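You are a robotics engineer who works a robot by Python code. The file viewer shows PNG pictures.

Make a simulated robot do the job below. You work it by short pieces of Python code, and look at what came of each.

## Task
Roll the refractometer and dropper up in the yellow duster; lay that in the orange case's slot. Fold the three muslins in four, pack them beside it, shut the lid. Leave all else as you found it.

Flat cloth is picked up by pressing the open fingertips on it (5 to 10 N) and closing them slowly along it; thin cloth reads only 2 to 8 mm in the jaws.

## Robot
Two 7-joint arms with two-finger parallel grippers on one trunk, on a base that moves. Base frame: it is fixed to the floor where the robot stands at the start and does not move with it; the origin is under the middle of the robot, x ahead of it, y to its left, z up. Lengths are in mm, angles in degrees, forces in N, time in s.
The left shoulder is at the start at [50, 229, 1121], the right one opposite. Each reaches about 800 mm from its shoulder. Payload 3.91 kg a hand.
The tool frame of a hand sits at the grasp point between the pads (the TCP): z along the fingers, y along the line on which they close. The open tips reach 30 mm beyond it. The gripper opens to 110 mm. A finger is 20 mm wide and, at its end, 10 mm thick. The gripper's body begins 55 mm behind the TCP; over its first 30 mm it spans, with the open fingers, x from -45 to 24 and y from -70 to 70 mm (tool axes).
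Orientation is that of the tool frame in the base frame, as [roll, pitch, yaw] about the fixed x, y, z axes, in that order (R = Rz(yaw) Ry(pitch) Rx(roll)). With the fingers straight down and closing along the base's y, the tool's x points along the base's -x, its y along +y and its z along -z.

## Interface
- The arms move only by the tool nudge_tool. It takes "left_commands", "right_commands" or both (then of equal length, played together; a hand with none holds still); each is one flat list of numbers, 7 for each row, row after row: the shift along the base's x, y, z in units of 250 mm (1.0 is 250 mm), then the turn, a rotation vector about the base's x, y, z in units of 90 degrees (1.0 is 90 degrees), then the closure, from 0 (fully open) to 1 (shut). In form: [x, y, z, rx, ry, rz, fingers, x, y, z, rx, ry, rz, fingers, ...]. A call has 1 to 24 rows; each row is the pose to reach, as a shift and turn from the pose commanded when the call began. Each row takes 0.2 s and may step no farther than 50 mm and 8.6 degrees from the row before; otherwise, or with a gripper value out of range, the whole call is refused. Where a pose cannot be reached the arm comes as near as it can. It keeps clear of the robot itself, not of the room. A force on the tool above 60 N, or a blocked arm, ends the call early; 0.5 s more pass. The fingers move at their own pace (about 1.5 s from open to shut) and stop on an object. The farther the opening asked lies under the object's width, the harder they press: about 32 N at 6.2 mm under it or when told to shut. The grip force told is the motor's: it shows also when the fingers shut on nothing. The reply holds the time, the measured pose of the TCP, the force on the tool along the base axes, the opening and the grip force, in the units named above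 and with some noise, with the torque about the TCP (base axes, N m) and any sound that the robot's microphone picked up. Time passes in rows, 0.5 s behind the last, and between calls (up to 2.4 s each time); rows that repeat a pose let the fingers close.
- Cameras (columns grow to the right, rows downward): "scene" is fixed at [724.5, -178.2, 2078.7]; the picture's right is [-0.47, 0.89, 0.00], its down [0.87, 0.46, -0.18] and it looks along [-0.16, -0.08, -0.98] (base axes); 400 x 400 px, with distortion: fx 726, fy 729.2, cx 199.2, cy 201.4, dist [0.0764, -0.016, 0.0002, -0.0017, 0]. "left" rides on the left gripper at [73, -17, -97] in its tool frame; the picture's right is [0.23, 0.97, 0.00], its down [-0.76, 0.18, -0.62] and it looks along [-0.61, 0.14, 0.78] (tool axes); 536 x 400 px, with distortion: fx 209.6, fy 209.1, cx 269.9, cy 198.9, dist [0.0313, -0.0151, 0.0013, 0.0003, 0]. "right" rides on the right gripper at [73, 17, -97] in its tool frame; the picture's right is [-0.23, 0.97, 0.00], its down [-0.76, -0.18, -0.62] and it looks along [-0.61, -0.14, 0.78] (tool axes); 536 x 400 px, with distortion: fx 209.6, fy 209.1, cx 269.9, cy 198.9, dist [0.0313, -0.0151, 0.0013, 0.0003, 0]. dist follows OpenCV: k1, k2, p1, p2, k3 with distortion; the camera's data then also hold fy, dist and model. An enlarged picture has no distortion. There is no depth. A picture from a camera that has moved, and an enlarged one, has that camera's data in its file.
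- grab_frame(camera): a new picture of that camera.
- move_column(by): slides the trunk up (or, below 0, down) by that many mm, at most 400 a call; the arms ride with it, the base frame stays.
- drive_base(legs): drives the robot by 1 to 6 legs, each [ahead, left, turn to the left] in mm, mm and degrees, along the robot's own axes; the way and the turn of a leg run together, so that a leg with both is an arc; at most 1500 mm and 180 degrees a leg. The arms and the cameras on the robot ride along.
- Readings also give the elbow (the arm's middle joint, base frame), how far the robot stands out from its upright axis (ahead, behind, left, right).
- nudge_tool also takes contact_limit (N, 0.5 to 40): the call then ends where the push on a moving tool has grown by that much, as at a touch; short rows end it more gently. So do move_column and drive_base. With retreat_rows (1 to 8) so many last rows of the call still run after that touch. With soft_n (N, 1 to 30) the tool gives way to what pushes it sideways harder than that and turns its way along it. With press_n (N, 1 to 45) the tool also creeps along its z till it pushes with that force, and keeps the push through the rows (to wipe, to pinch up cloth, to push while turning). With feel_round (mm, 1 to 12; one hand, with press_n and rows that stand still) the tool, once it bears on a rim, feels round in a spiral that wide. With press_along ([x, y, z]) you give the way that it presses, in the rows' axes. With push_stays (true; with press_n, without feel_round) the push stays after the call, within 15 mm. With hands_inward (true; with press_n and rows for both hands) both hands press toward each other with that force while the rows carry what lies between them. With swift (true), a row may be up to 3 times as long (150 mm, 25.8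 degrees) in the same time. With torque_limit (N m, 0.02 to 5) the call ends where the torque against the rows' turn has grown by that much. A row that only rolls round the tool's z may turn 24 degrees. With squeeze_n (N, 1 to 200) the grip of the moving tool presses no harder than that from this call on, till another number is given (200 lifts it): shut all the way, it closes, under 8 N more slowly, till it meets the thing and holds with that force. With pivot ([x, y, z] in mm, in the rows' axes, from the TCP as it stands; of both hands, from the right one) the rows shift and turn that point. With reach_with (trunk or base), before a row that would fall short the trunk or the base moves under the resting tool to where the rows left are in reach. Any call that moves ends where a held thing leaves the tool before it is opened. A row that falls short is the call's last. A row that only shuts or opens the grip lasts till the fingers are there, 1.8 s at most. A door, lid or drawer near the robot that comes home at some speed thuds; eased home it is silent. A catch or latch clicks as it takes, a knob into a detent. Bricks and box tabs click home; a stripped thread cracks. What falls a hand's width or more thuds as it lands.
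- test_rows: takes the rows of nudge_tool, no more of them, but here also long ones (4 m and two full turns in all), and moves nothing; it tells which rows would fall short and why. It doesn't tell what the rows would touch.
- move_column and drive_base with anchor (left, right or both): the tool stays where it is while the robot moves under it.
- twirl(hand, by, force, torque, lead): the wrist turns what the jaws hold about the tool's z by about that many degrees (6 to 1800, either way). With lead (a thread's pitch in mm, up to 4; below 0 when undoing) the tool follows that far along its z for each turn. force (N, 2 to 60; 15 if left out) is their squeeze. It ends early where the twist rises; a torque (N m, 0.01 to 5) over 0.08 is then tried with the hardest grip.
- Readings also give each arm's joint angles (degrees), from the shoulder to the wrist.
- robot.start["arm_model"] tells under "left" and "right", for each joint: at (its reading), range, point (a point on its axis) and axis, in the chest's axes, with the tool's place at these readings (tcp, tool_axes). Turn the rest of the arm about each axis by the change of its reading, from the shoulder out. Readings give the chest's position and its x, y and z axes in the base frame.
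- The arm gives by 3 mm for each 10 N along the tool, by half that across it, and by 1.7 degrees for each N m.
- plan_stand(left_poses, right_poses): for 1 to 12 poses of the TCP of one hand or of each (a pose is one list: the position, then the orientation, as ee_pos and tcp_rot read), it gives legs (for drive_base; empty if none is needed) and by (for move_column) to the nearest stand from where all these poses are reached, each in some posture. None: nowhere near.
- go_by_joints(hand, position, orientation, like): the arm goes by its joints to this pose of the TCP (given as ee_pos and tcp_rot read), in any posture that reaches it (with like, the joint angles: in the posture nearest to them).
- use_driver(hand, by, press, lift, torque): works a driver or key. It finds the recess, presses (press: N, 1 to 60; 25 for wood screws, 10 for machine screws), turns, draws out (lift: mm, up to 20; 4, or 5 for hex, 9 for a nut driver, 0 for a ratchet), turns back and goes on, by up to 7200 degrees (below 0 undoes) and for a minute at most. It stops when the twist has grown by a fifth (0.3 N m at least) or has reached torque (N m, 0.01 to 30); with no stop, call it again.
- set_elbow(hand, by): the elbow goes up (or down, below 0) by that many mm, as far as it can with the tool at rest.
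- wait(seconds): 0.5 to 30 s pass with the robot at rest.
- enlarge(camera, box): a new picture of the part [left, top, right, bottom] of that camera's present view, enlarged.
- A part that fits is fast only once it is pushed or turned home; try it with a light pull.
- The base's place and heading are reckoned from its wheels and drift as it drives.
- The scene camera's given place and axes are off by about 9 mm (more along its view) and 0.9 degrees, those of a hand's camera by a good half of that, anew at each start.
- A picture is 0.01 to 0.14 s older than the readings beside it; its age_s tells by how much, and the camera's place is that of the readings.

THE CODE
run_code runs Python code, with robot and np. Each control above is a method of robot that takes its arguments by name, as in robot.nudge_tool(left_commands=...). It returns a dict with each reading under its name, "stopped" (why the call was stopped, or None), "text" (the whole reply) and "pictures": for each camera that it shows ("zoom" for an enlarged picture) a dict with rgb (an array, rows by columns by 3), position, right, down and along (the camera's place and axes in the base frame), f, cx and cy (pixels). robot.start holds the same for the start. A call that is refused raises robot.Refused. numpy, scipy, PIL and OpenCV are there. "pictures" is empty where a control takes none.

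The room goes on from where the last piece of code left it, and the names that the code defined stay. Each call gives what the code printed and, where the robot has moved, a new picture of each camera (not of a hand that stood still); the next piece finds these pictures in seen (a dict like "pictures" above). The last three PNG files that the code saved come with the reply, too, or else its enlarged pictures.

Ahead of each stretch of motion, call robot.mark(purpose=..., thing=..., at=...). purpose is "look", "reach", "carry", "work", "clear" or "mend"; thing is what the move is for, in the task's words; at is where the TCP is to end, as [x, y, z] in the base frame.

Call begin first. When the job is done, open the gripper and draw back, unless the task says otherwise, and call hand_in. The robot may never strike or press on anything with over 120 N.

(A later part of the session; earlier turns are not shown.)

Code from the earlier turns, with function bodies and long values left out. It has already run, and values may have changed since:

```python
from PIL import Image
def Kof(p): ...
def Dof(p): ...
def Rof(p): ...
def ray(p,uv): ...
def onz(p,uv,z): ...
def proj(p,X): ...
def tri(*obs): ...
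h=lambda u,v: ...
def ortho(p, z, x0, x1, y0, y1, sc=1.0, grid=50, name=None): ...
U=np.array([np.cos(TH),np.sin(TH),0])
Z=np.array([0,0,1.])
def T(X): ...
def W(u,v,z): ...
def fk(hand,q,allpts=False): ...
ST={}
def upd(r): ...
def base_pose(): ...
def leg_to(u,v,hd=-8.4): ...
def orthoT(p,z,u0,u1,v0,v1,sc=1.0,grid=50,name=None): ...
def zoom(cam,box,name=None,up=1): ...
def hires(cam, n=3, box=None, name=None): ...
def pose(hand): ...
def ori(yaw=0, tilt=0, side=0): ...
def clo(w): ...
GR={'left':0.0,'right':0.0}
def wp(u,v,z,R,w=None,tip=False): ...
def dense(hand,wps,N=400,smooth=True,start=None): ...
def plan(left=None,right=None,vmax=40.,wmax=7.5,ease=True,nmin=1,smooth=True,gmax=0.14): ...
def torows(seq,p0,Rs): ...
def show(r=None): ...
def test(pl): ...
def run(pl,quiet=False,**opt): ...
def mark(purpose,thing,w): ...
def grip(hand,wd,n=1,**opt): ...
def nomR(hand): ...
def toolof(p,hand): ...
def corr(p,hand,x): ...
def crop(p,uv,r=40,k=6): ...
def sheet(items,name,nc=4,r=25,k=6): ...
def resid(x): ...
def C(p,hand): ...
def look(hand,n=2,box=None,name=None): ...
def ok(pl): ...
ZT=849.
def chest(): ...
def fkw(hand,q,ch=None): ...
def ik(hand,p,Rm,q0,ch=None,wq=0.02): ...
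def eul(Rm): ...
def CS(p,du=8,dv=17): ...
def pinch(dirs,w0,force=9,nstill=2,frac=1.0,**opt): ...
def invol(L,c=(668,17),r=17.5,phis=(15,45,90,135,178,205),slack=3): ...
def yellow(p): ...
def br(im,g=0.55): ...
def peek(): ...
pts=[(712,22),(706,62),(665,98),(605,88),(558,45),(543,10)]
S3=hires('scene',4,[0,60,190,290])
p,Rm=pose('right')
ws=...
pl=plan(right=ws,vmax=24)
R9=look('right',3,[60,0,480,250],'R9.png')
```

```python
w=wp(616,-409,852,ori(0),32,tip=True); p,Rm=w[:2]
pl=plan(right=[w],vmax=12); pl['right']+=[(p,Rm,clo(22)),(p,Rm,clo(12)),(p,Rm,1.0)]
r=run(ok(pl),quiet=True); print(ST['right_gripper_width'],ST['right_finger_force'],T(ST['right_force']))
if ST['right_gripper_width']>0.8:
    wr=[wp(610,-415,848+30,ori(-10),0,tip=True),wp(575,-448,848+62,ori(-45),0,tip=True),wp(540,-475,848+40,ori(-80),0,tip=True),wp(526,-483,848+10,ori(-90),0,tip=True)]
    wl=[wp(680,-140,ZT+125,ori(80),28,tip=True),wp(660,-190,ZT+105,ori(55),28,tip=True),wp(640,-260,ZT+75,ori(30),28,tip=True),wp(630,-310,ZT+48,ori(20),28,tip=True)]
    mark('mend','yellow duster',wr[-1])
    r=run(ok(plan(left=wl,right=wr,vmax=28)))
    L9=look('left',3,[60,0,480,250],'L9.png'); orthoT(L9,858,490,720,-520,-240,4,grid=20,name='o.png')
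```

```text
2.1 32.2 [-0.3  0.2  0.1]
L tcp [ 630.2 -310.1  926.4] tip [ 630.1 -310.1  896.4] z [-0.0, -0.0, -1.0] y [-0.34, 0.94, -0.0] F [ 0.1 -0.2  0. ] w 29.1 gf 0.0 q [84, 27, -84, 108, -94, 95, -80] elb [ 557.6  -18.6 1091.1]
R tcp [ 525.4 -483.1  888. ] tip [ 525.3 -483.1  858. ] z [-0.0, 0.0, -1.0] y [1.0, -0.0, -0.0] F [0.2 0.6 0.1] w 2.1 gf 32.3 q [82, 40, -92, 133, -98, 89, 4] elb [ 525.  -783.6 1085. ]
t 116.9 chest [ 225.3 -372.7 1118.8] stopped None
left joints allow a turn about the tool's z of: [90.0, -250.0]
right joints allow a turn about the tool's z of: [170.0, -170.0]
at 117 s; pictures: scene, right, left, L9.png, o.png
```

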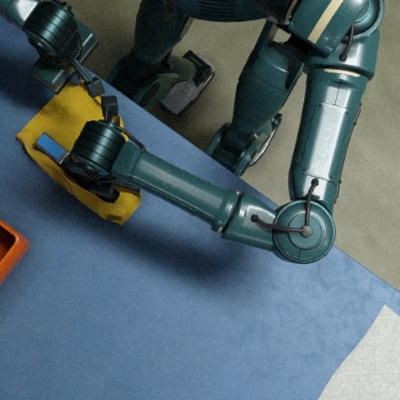

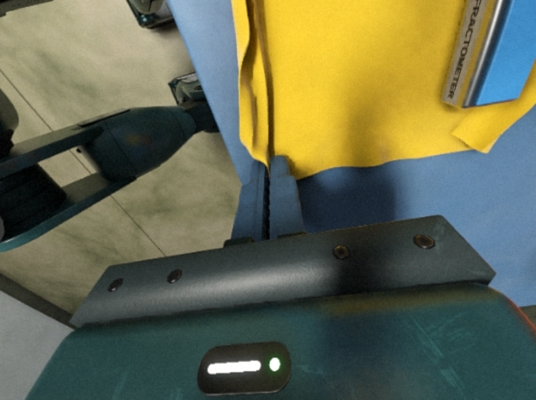

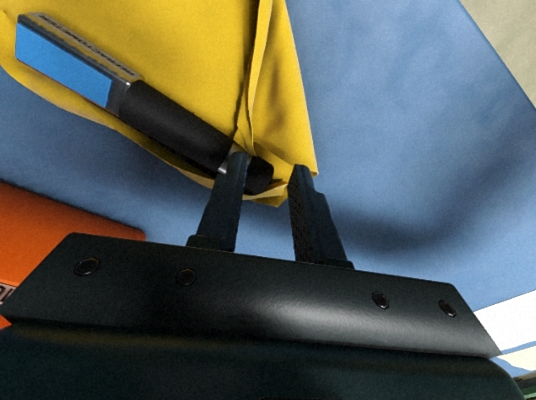

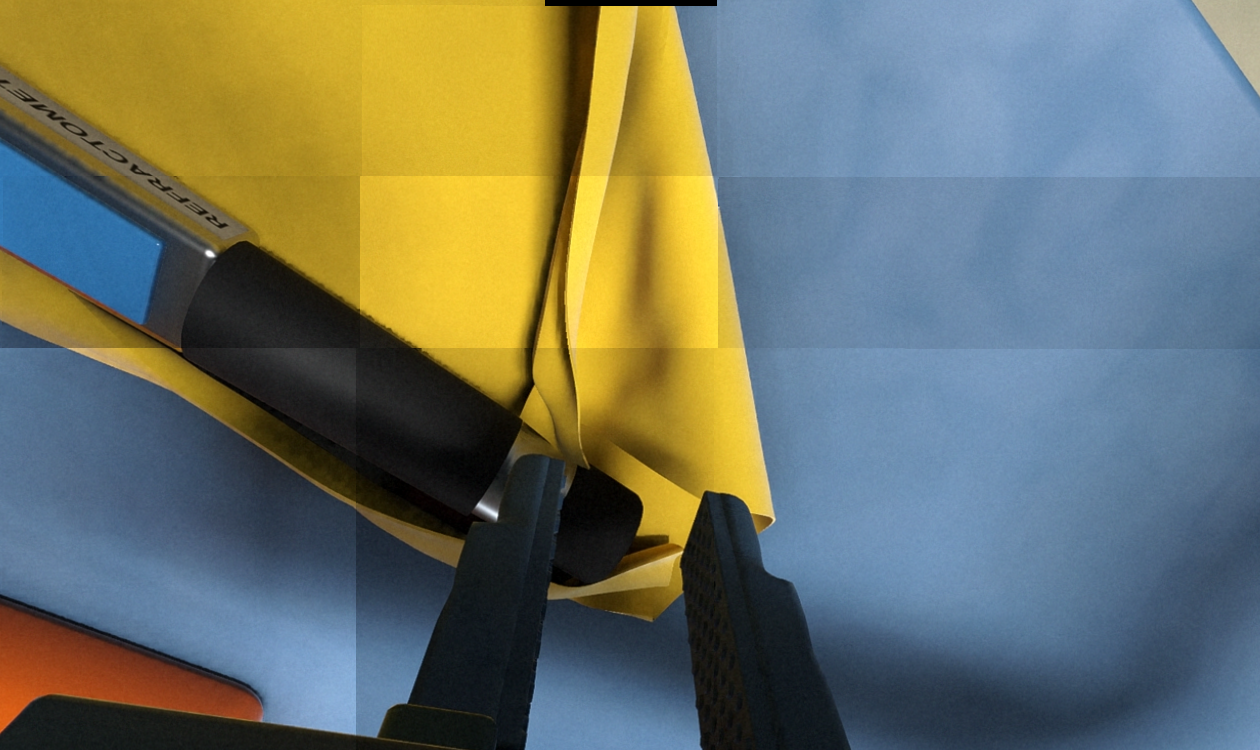

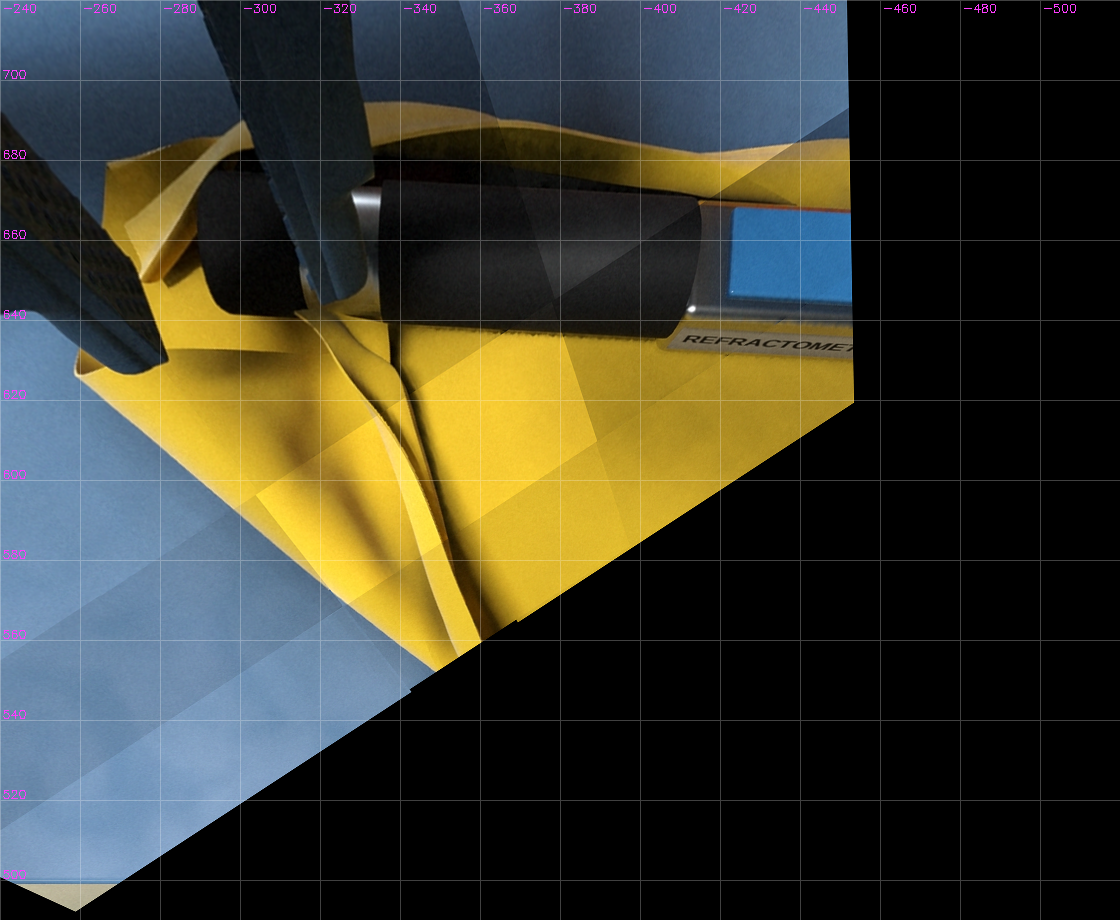

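```python
p,Rm=pose('right')
r=run({'right':[(p-Z*5+U*1,Rm,1.0),(p-Z*6+U*1,Rm,clo(10)),(p-Z*5+U*1,Rm,clo(16))]},quiet=True)
wr=[wp(535,-484,848+35,ori(-90),20,tip=True),wp(600,-490,848+60,ori(-90),24,tip=True),wp(660,-495,848+60,ori(-90),26,tip=True),wp(672,-495,848+58,ori(-90),26,tip=True)]
wl=[wp(629,-312,ZT+47,ori(21),28,tip=True),wp(624,-322,ZT+44,ori(24),26,tip=True),wp(617,-335,ZT+30,ori(26),25,tip=True),wp(617,-335,ZT+5,ori(26),25,tip=True)]
pl=plan(left=wl,right=wr,vmax=24)
p,Rm=wl[-1][:2]
pl['left']+=[(p,Rm,clo(17)),(p,Rm,clo(9)),(p,Rm,1.0),(p,Rm,1.0)]; pl['right']+=[pl['right'][-1]]*4
mark('mend','yellow duster',p)
r=run(ok(pl))
```

```text
L tcp [ 617.1 -335.   884.6] tip [ 617.  -334.9  854.6] z [-0.0, 0.0, -1.0] y [-0.44, 0.9, 0.0] F [-0.2 -0.   0.2] w 7.2 gf 3.1 q [80, 23, -87, 107, -99, 92, -71] elb [ 562.8  -39.1 1070.1]
R tcp [ 672.3 -495.1  936.4] tip [ 672.2 -495.1  906.4] z [-0.0, 0.0, -1.0] y [1.0, -0.0, -0.0] F [-0.5  0.1  0.1] w 24.6 gf 0.1 q [88, 36, -87, 103, -91, 93, -22] elb [ 540.4 -764.2 1113.1]
t 126.5 chest [ 225.2 -372.9 1120.5] stopped None
left_mean force: [-0.11, -0.02, 0.19]
right_mean force: [-0.52, 0.27, 0.18]
left joints allow a turn about the tool's z of: [100.0, -250.0]
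right joints allow a turn about the tool's z of: [190.0, -150.0]
at 127 s; pictures: scene, right, left
```

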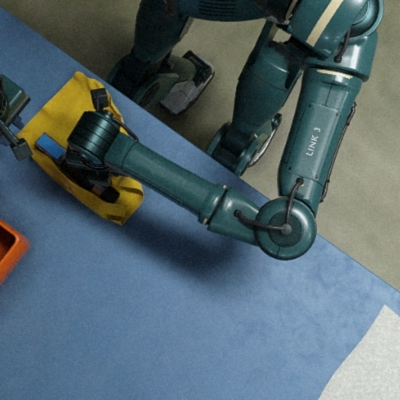

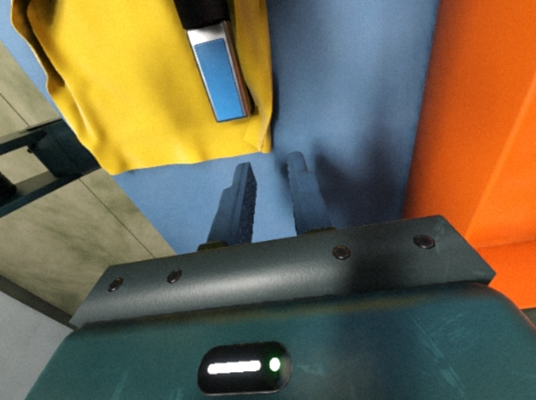

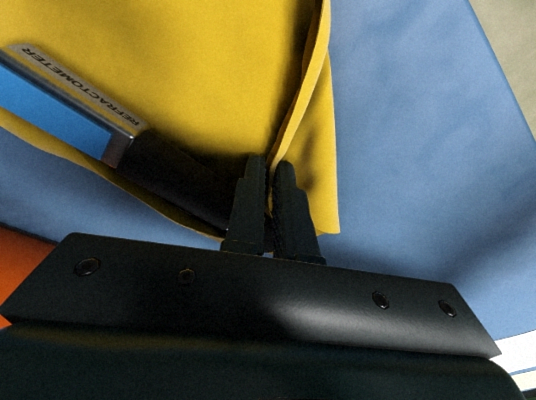

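```python
wl=[wp(613,-330,ZT+28,ori(32),0,tip=True),wp(580,-305,ZT+52,ori(58),0,tip=True),wp(548,-286,ZT+34,ori(84),0,tip=True),wp(537,-281,ZT+8,ori(90),0,tip=True)]
mark('mend','yellow duster',wl[-1])
r=run(ok(plan(left=wl,vmax=24)),squeeze_n=200)
S3=hires('scene',4,[0,60,190,290]); L9=look('left',2,None,'L9.png')
orthoT(CS(S3),858,490,770,-540,-220,3.5,grid=20,name='o.png');
```

```text
L tcp [ 536.4 -280.7  887.1] tip [ 536.5 -280.6  857.1] z [0.0, 0.0, -1.0] y [-1.0, 0.0, -0.0] F [-0.1 -0.2  0.4] w 7.5 gf 4.6 q [76, 35, -85, 129, -101, 95, 3] elb [ 530.9   18.9 1057. ]
R tcp [ 672.3 -495.1  936.4] tip [ 672.2 -495.1  906.4] z [-0.0, 0.0, -1.0] y [1.0, -0.0, -0.0] F [-0.6  0.2  0.2] w 24.6 gf 0.0 q [88, 36, -87, 103, -91, 93, -22] elb [ 540.4 -764.2 1113.1]
t 129.1 chest [ 225.2 -372.9 1120.5] stopped None
left joints allow a turn about the tool's z of: [170.0, -170.0]
at 129 s; pictures: scene, left, L9.png, o.png
```

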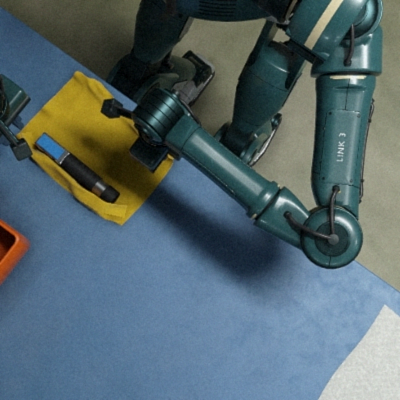

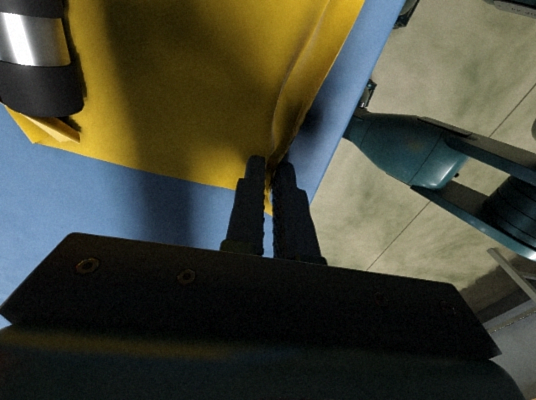

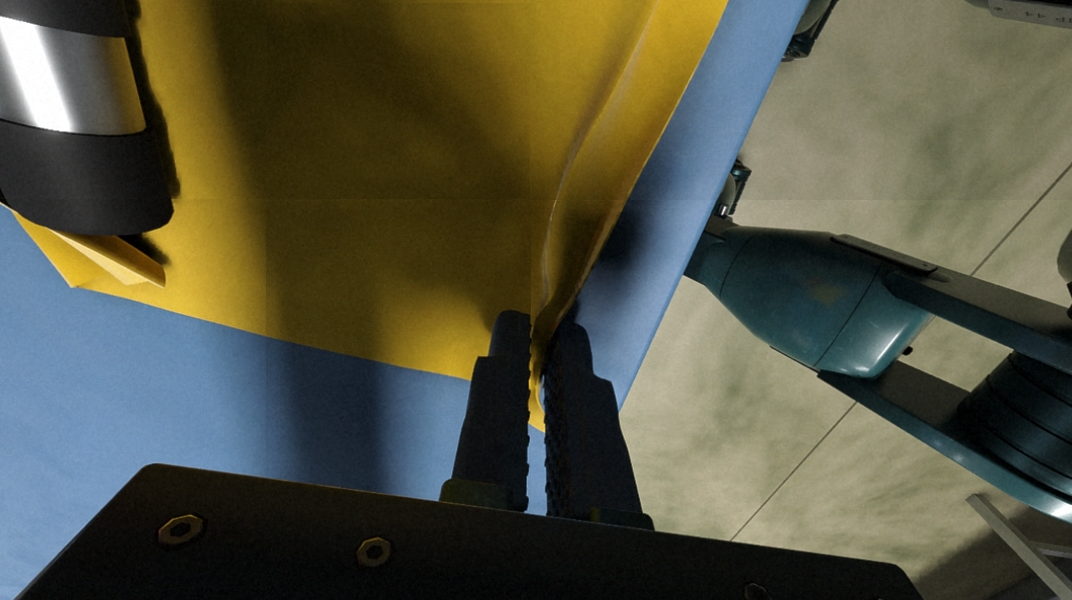

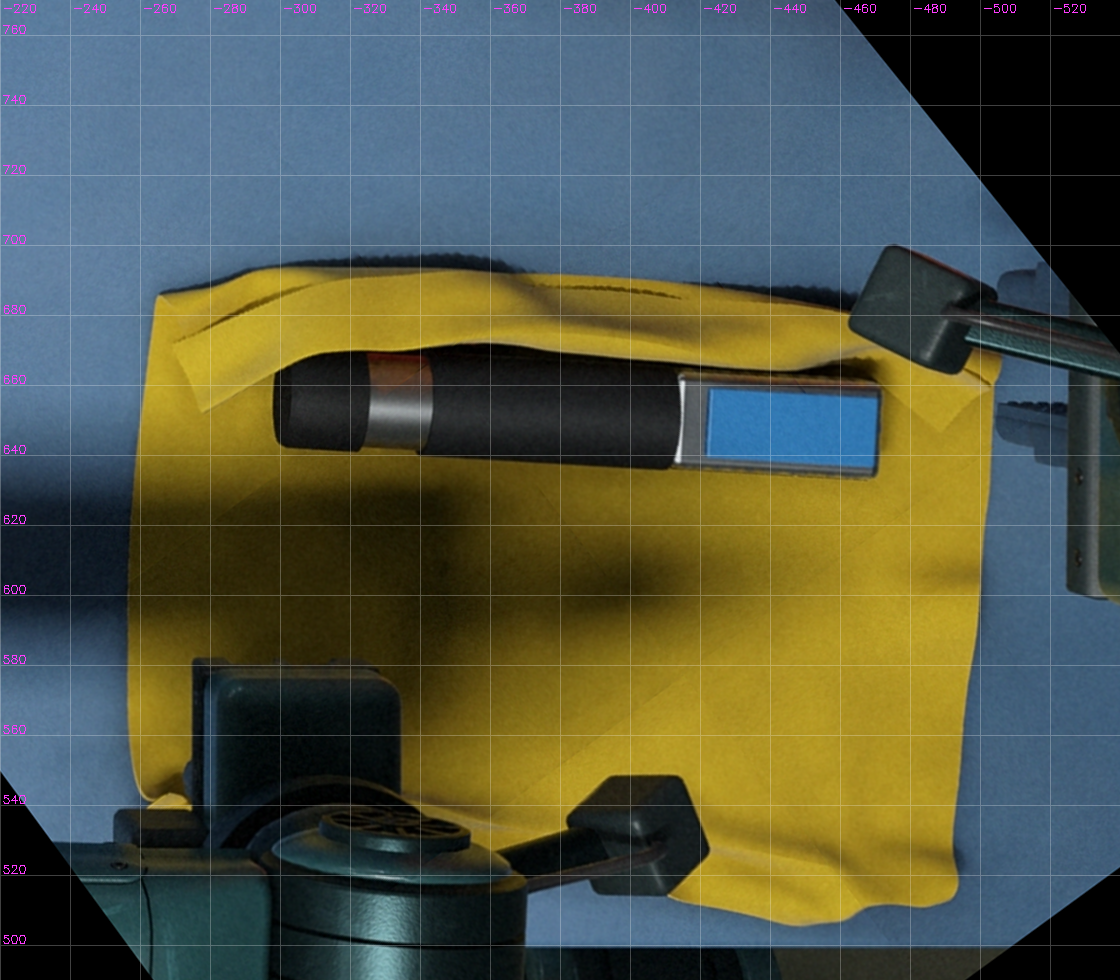

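```python
p,Rm=pose('left')
r=run({'left':[(p-Z*3,Rm,clo(16)),(p-Z*3,Rm,clo(20))]},quiet=True)
wl=[wp(545,-280,ZT+35,ori(90),24,tip=True),wp(610,-277,ZT+52,ori(90),28,tip=True),wp(668,-279,ZT+36,ori(90),30,tip=True)]
wr=[wp(670,-494,848+52,ori(-90),26,tip=True),wp(666,-491,848+44,ori(-90),28,tip=True),wp(663,-488,848+34,ori(-90),30,tip=True)]
mark('reach','yellow duster',wl[-1])
r=run(ok(plan(left=wl,right=wr,vmax=28)))
L9=look('left',4,[170,20,400,200]); R9=look('right',4,[140,20,370,200]); S3=hires('scene',4,[0,60,190,290])
Image.fromarray(br(np.hstack([L9['rgb'],R9['rgb']]),0.75)).save('a.png')
o2=br(np.hstack([orthoT(L9,854,620,720,-340,-240,6,grid=10),orthoT(R9,853,620,720,-530,-430,6,grid=10)]),0.75); Image.fromarray(o2).save('o.png')
```

```text
L tcp [ 669.  -279.5  915.3] tip [ 669.  -279.5  885.3] z [-0.0, 0.0, -1.0] y [-1.0, 0.0, 0.0] F [-0.1 -0.5  0.3] w 28.5 gf 0.0 q [81, 30, -81, 101, -97, 96, -20] elb [ 549.5   -4.8 1078.1]
R tcp [ 663.8 -488.2  911.9] tip [ 663.9 -488.   881.9] z [0.0, 0.01, -1.0] y [1.0, 0.01, 0.0] F [-0.2 -0.   0.2] w 30.6 gf 0.1 q [86, 35, -88, 105, -94, 90, -21] elb [ 540.2 -763.2 1101. ]
t 131.5 chest [ 225.2 -372.9 1120.5] stopped None
left joints allow a turn about the tool's z of: [150.0, -190.0]
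right joints allow a turn about the tool's z of: [190.0, -150.0]
at 131 s; pictures: scene, right, left, a.png, o.png
```

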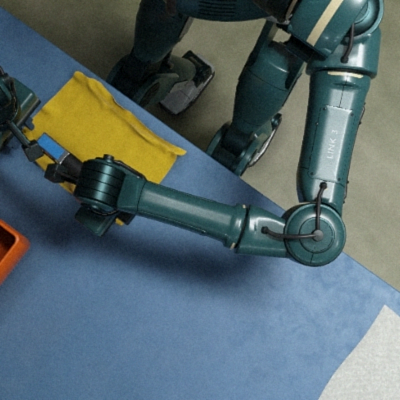

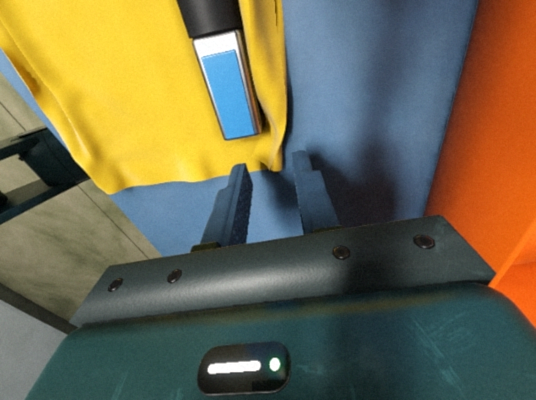

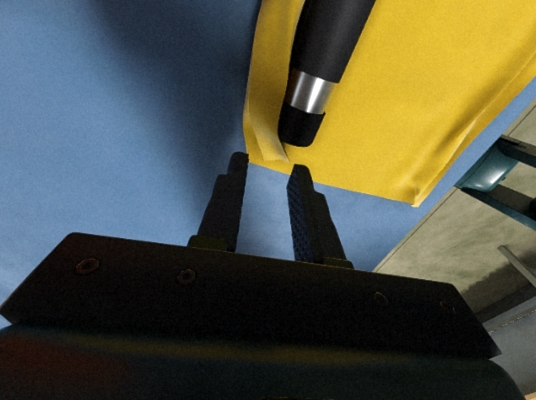

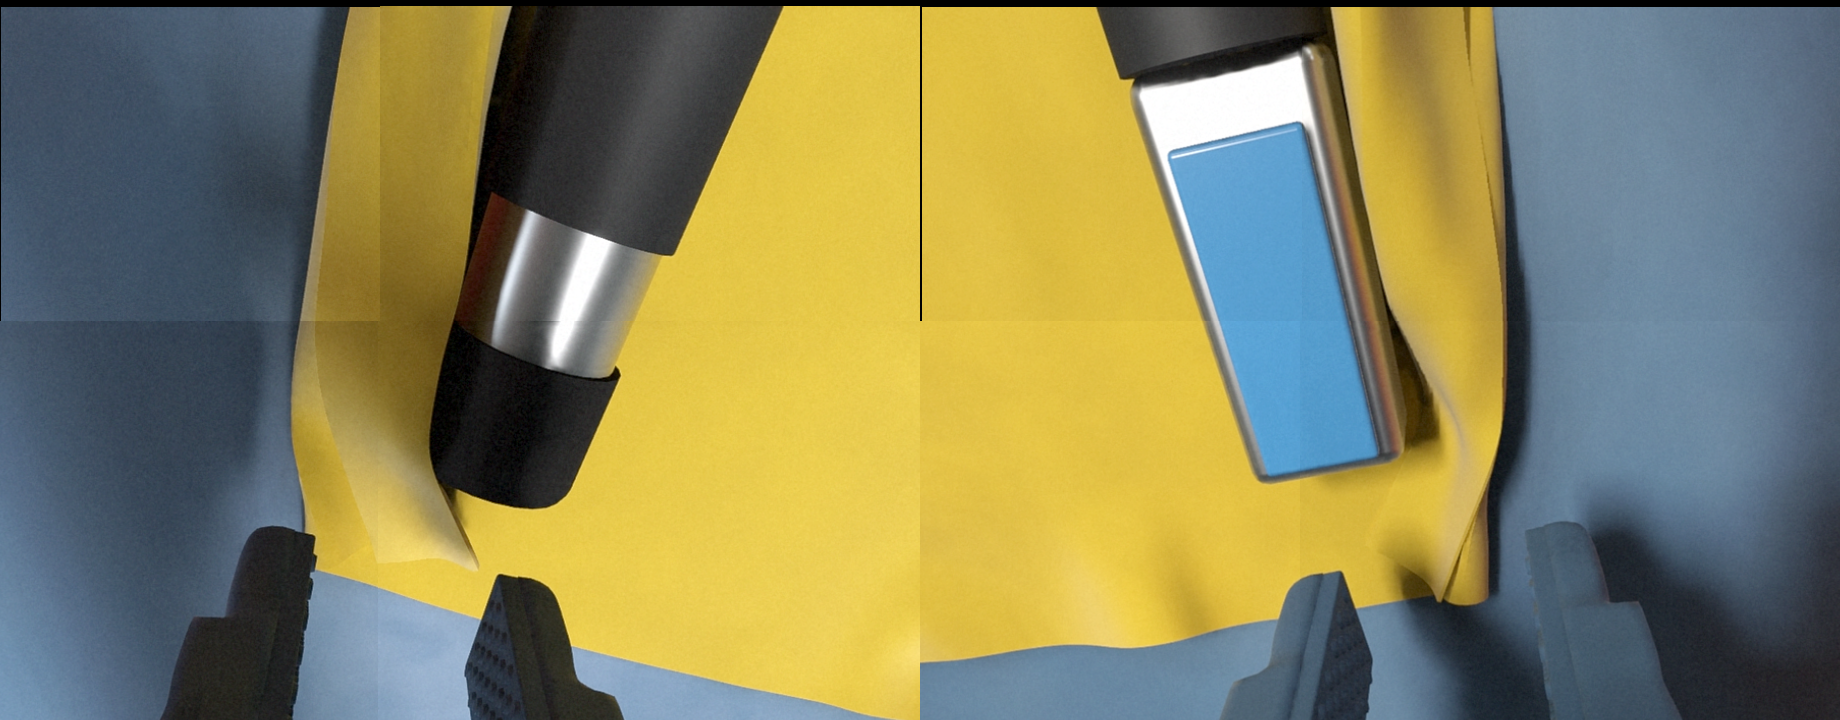

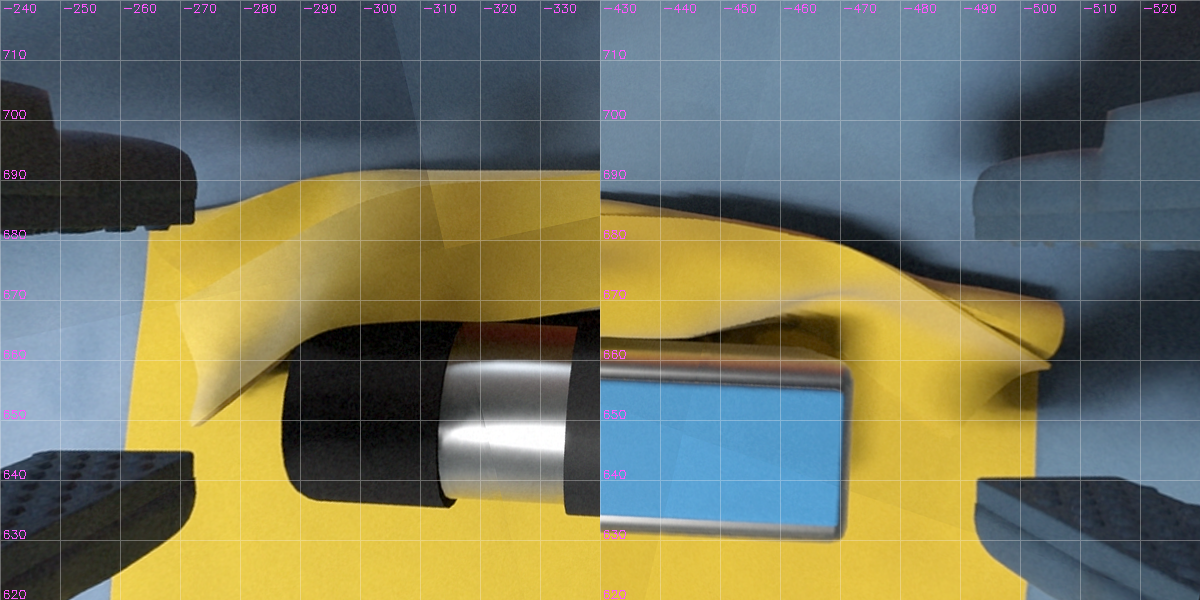

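```python
wl=[wp(610,-273,ZT+42,ori(90),28,tip=True),wp(536,-267,ZT+28,ori(90),28,tip=True)]
wr=[wp(595,-485,848+42,ori(-90),28,tip=True),wp(523,-481,848+28,ori(-90),28,tip=True)]
mark('reach','yellow duster',wl[-1])
r=run(ok(plan(left=wl,right=wr,vmax=32)))
L9=look('left',4,[170,20,400,200]); R9=look('right',4,[140,20,370,200])
Image.fromarray(br(np.hstack([L9['rgb'],R9['rgb']]),0.75)).save('a.png')
o2=br(np.hstack([orthoT(L9,852,490,590,-340,-240,6,grid=10),orthoT(R9,851,490,590,-520,-420,6,grid=10)]),0.75); Image.fromarray(o2).save('o.png')
```

```text
L tcp [ 534.9 -266.6  906.6] tip [ 534.9 -266.6  876.6] z [0.0, 0.0, -1.0] y [-1.0, 0.0, 0.0] F [ 0.2 -0.5  0. ] w 28.5 gf 0.1 q [76, 38, -82, 131, -98, 96, 2] elb [ 523.9   32.  1066. ]
R tcp [ 522.4 -481.4  906.1] tip [ 522.4 -481.4  876.1] z [-0.0, 0.0, -1.0] y [1.0, 0.0, -0.0] F [ 0.1  0.1 -0.1] w 27.6 gf 0.0 q [84, 39, -90, 134, -96, 91, 5] elb [ 527.  -782.4 1095. ]
t 133.2 chest [ 225.1 -372.6 1123.2] stopped None
left joints allow a turn about the tool's z of: [170.0, -170.0]
right joints allow a turn about the tool's z of: [170.0, -170.0]
at 133 s; pictures: scene, right, left, a.png, o.png
```

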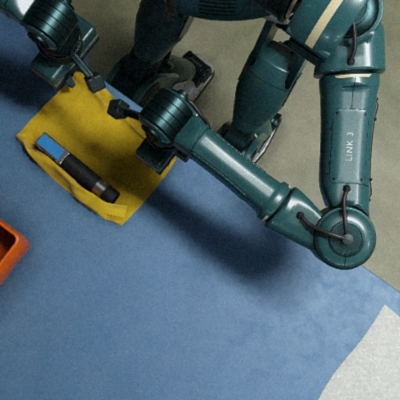

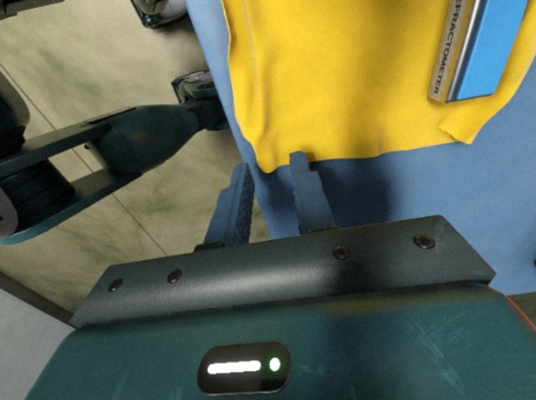

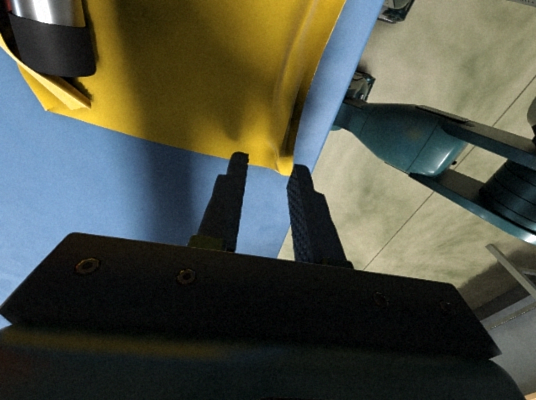

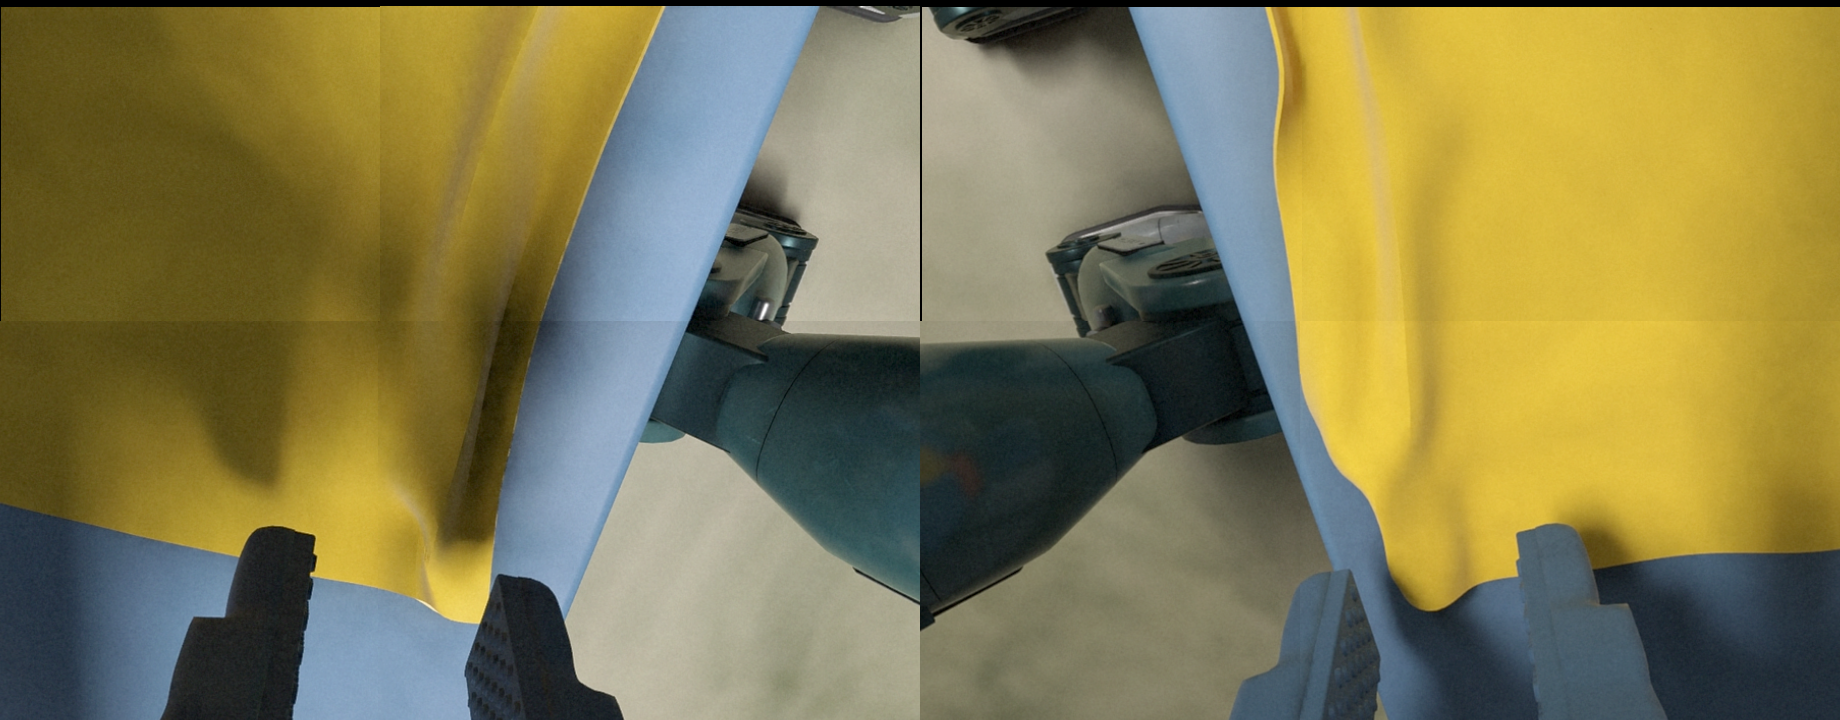

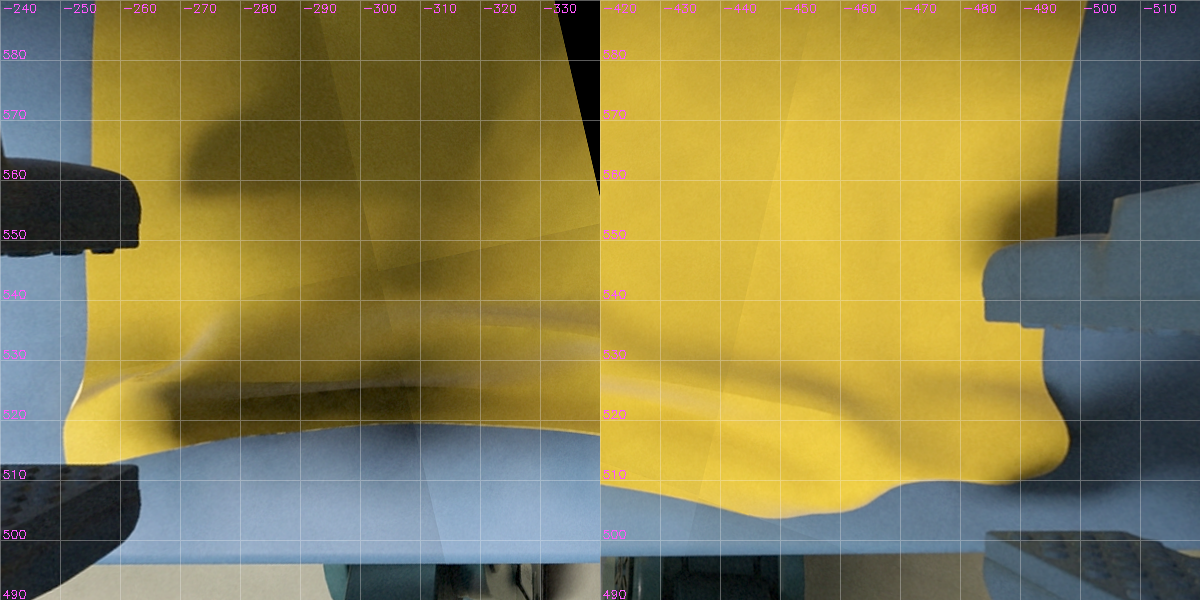

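```python
wl=[wp(521,-271,ZT+14,ori(90),23,tip=True),wp(520.5,-271,ZT+2.4,ori(90),23,tip=True)]
wr=[wp(517,-481,848+14,ori(-90),23,tip=True),wp(516.5,-481,848.4+2.0,ori(-90),23,tip=True)]
pl=plan(left=wl,right=wr,vmax=12)
for hd,w in(('left',wl[-1]),('right',wr[-1])):
    p,Rm=w[:2]; pl[hd]+=[(p+U*4,Rm,clo(15)),(p+U*9,Rm,1.0),(p+U*10,Rm,1.0),(p+U*10,Rm,1.0)]
r=run(ok(pl),squeeze_n=200)
a=zoom('left',[200,70,350,182]); b=zoom('right',[195,70,345,182])
Image.fromarray(br(np.hstack([a['rgb'],b['rgb']]),0.75)).save('a.png')
```

```text
L tcp [ 531.3 -271.2  881.6] tip [ 531.3 -271.1  851.6] z [-0.0, 0.0, -1.0] y [-1.0, -0.01, 0.0] F [-0.4 -0.2  0.8] w 6.0 gf 6.1 q [74, 37, -85, 130, -103, 95, 3] elb [ 523.3   28.8 1051.8]
R tcp [ 527.1 -480.8  880.6] tip [ 527.1 -481.   850.6] z [0.0, -0.01, -1.0] y [1.0, -0.0, 0.0] F [-0.3  0.7  1.1] w 2.1 gf 32.1 q [81, 39, -92, 132, -101, 89, 4] elb [ 526.7 -780.2 1081. ]
t 134.9 chest [ 225.1 -372.7 1123.1] stopped None
left joints allow a turn about the tool's z of: [170.0, -170.0]
right joints allow a turn about the tool's z of: [170.0, -170.0]
at 135 s; pictures: scene, right, left, a.png
```

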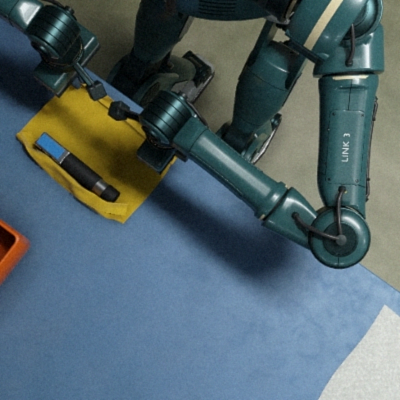

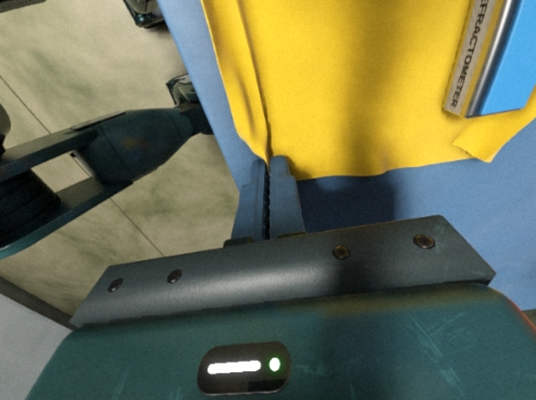

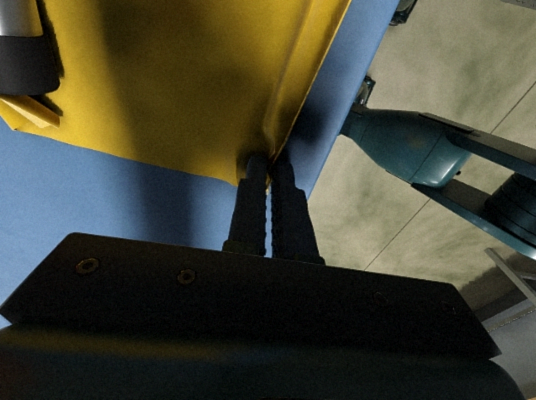

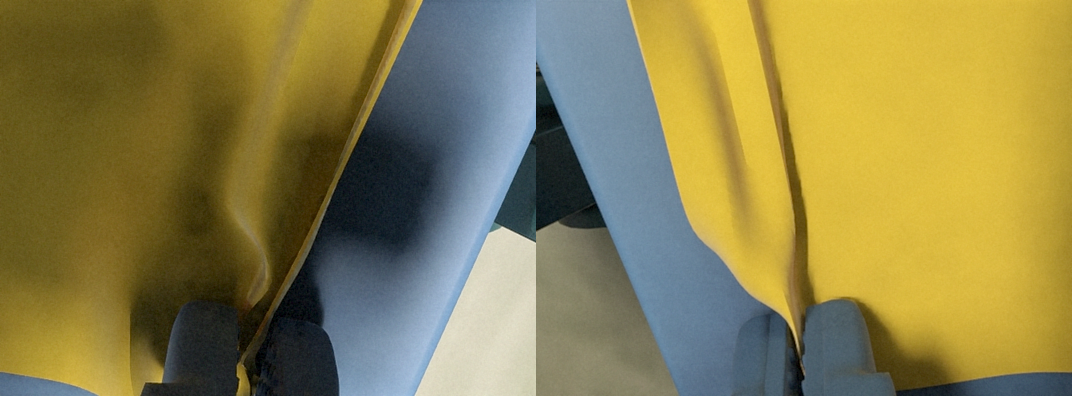

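```python
pL=invol(126,c=(658,16.5),r=17,phis=(12,45,80),slack=3)+invol(136,c=(668,16.5),r=17,phis=(100,),slack=0)
pR=invol(119,c=(647,16.5),r=17,phis=(12,45,80),slack=3)+invol(131,c=(659,16.5),r=17,phis=(100,),slack=0)
wl=[wp(u,-270.5,ZT+z,ori(90,0),0,tip=True) for (u,z) in pL]
wr=[wp(u,-481.5,848+z,ori(-90,0),0,tip=True) for (u,z) in pR]
mark('work','yellow duster',wp(740,-270,ZT+35,ori(90)))
r=run(ok(plan(left=wl,right=wr,vmax=20)))
L9=look('left',3,[100,0,400,210]); R9=look('right',3,[140,0,440,210]); S3=hires('scene',4,[0,60,190,290])
o1=orthoT(CS(S3),862,620,770,-560,-200,3,grid=25)
o2=br(np.hstack([orthoT(L9,862,620,770,-380,-200,3,grid=25),orthoT(R9,861,620,770,-560,-380,3,grid=25)]),0.7)
Image.fromarray(np.vstack([o1,o2])).save('o.png'); Image.fromarray(br(np.hstack([L9['rgb'],R9['rgb']]),0.7)).save('a.png')
```

```text
L tcp [ 669.2 -270.5 1003.4] tip [ 669.3 -270.7  973.4] z [0.0, -0.01, -1.0] y [-1.0, 0.0, -0.0] F [-0.3 -0.8 -0.1] w 5.7 gf 5.5 q [91, 31, -79, 101, -87, 101, -20] elb [ 549.9    0.2 1133. ]
R tcp [ 659.1 -481.2  997.5] tip [ 659.1 -481.   967.5] z [0.0, 0.01, -1.0] y [1.0, 0.01, 0.0] F [-0.3  0.7 -0.2] w 2.1 gf 31.8 q [94, 34, -82, 104, -85, 98, -19] elb [ 544.3 -756.6 1142. ]
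t 137.8 chest [ 225.1 -372.5 1122.9] stopped None
left joints allow a turn about the tool's z of: [150.0, -190.0]
right joints allow a turn about the tool's z of: [190.0, -150.0]
at 138 s; pictures: scene, right, left, o.png, a.png
```

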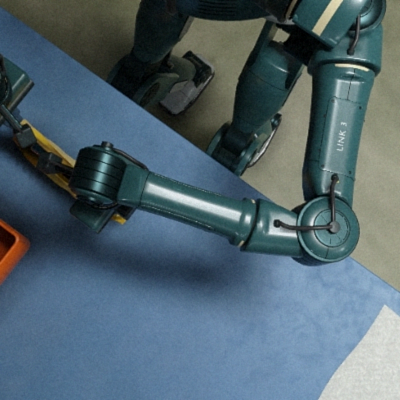

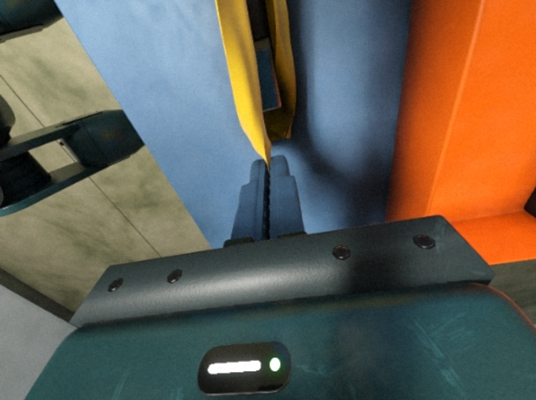

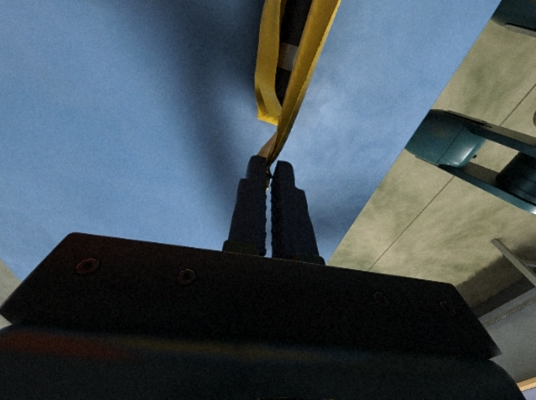

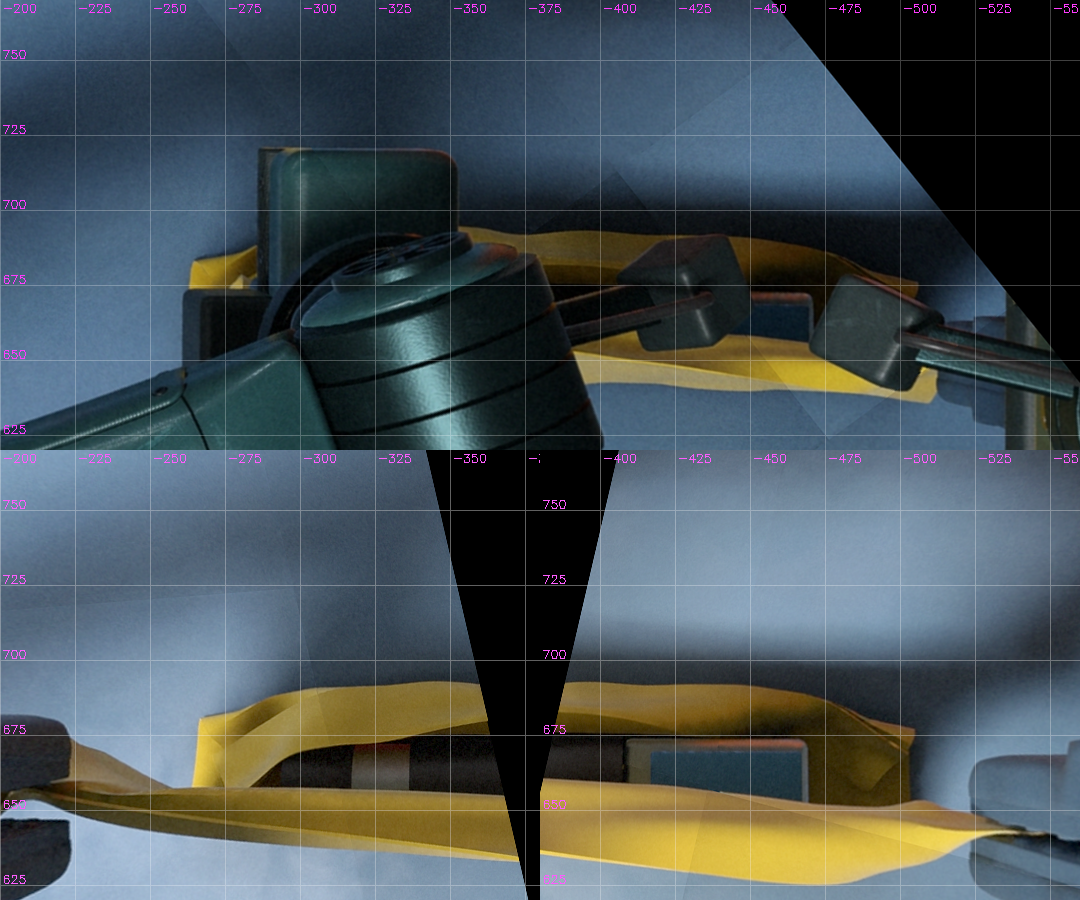

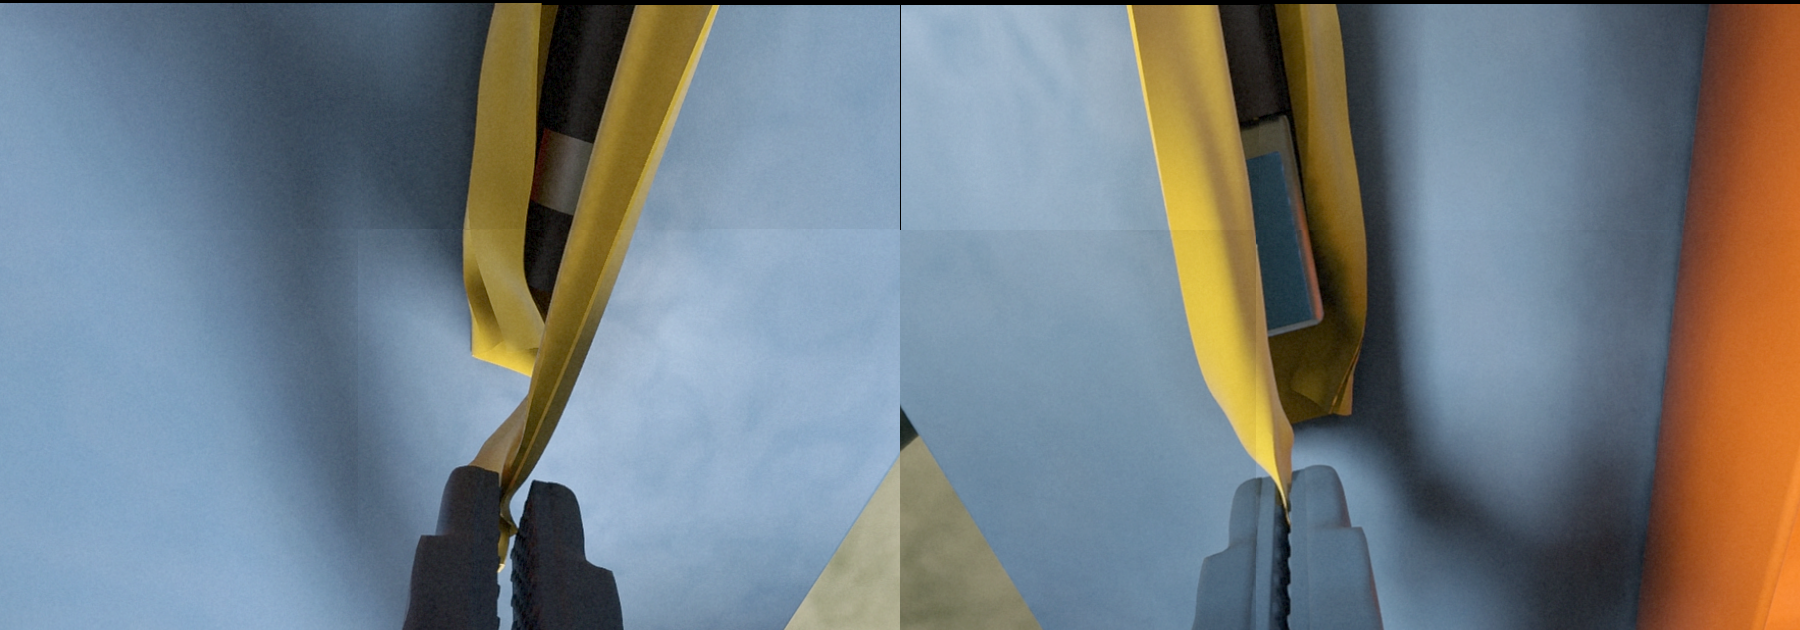

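```python
show()
pl_=look('left',2,[0,0,536,400],'l.png'); pr_=look('right',2,[0,0,536,400],'r.png'); ps=hires('scene',3,None,'s.png')
```

```text
L tcp [ 669.2 -270.5 1003.4] tip [ 669.3 -270.7  973.4] z [0.0, -0.01, -1.0] y [-1.0, 0.0, -0.0] F [-0.3 -0.8 -0.1] w 5.7 gf 5.5 q [91, 31, -79, 101, -87, 101, -20] elb [ 549.9    0.2 1133. ]
R tcp [ 659.1 -481.2  997.5] tip [ 659.1 -481.   967.5] z [0.0, 0.01, -1.0] y [1.0, 0.01, 0.0] F [-0.3  0.7 -0.2] w 2.1 gf 31.8 q [94, 34, -82, 104, -85, 98, -19] elb [ 544.3 -756.6 1142. ]
t 137.8 chest [ 225.1 -372.5 1122.9] stopped None
at 138 s; pictures: l.png, r.png, s.png
```

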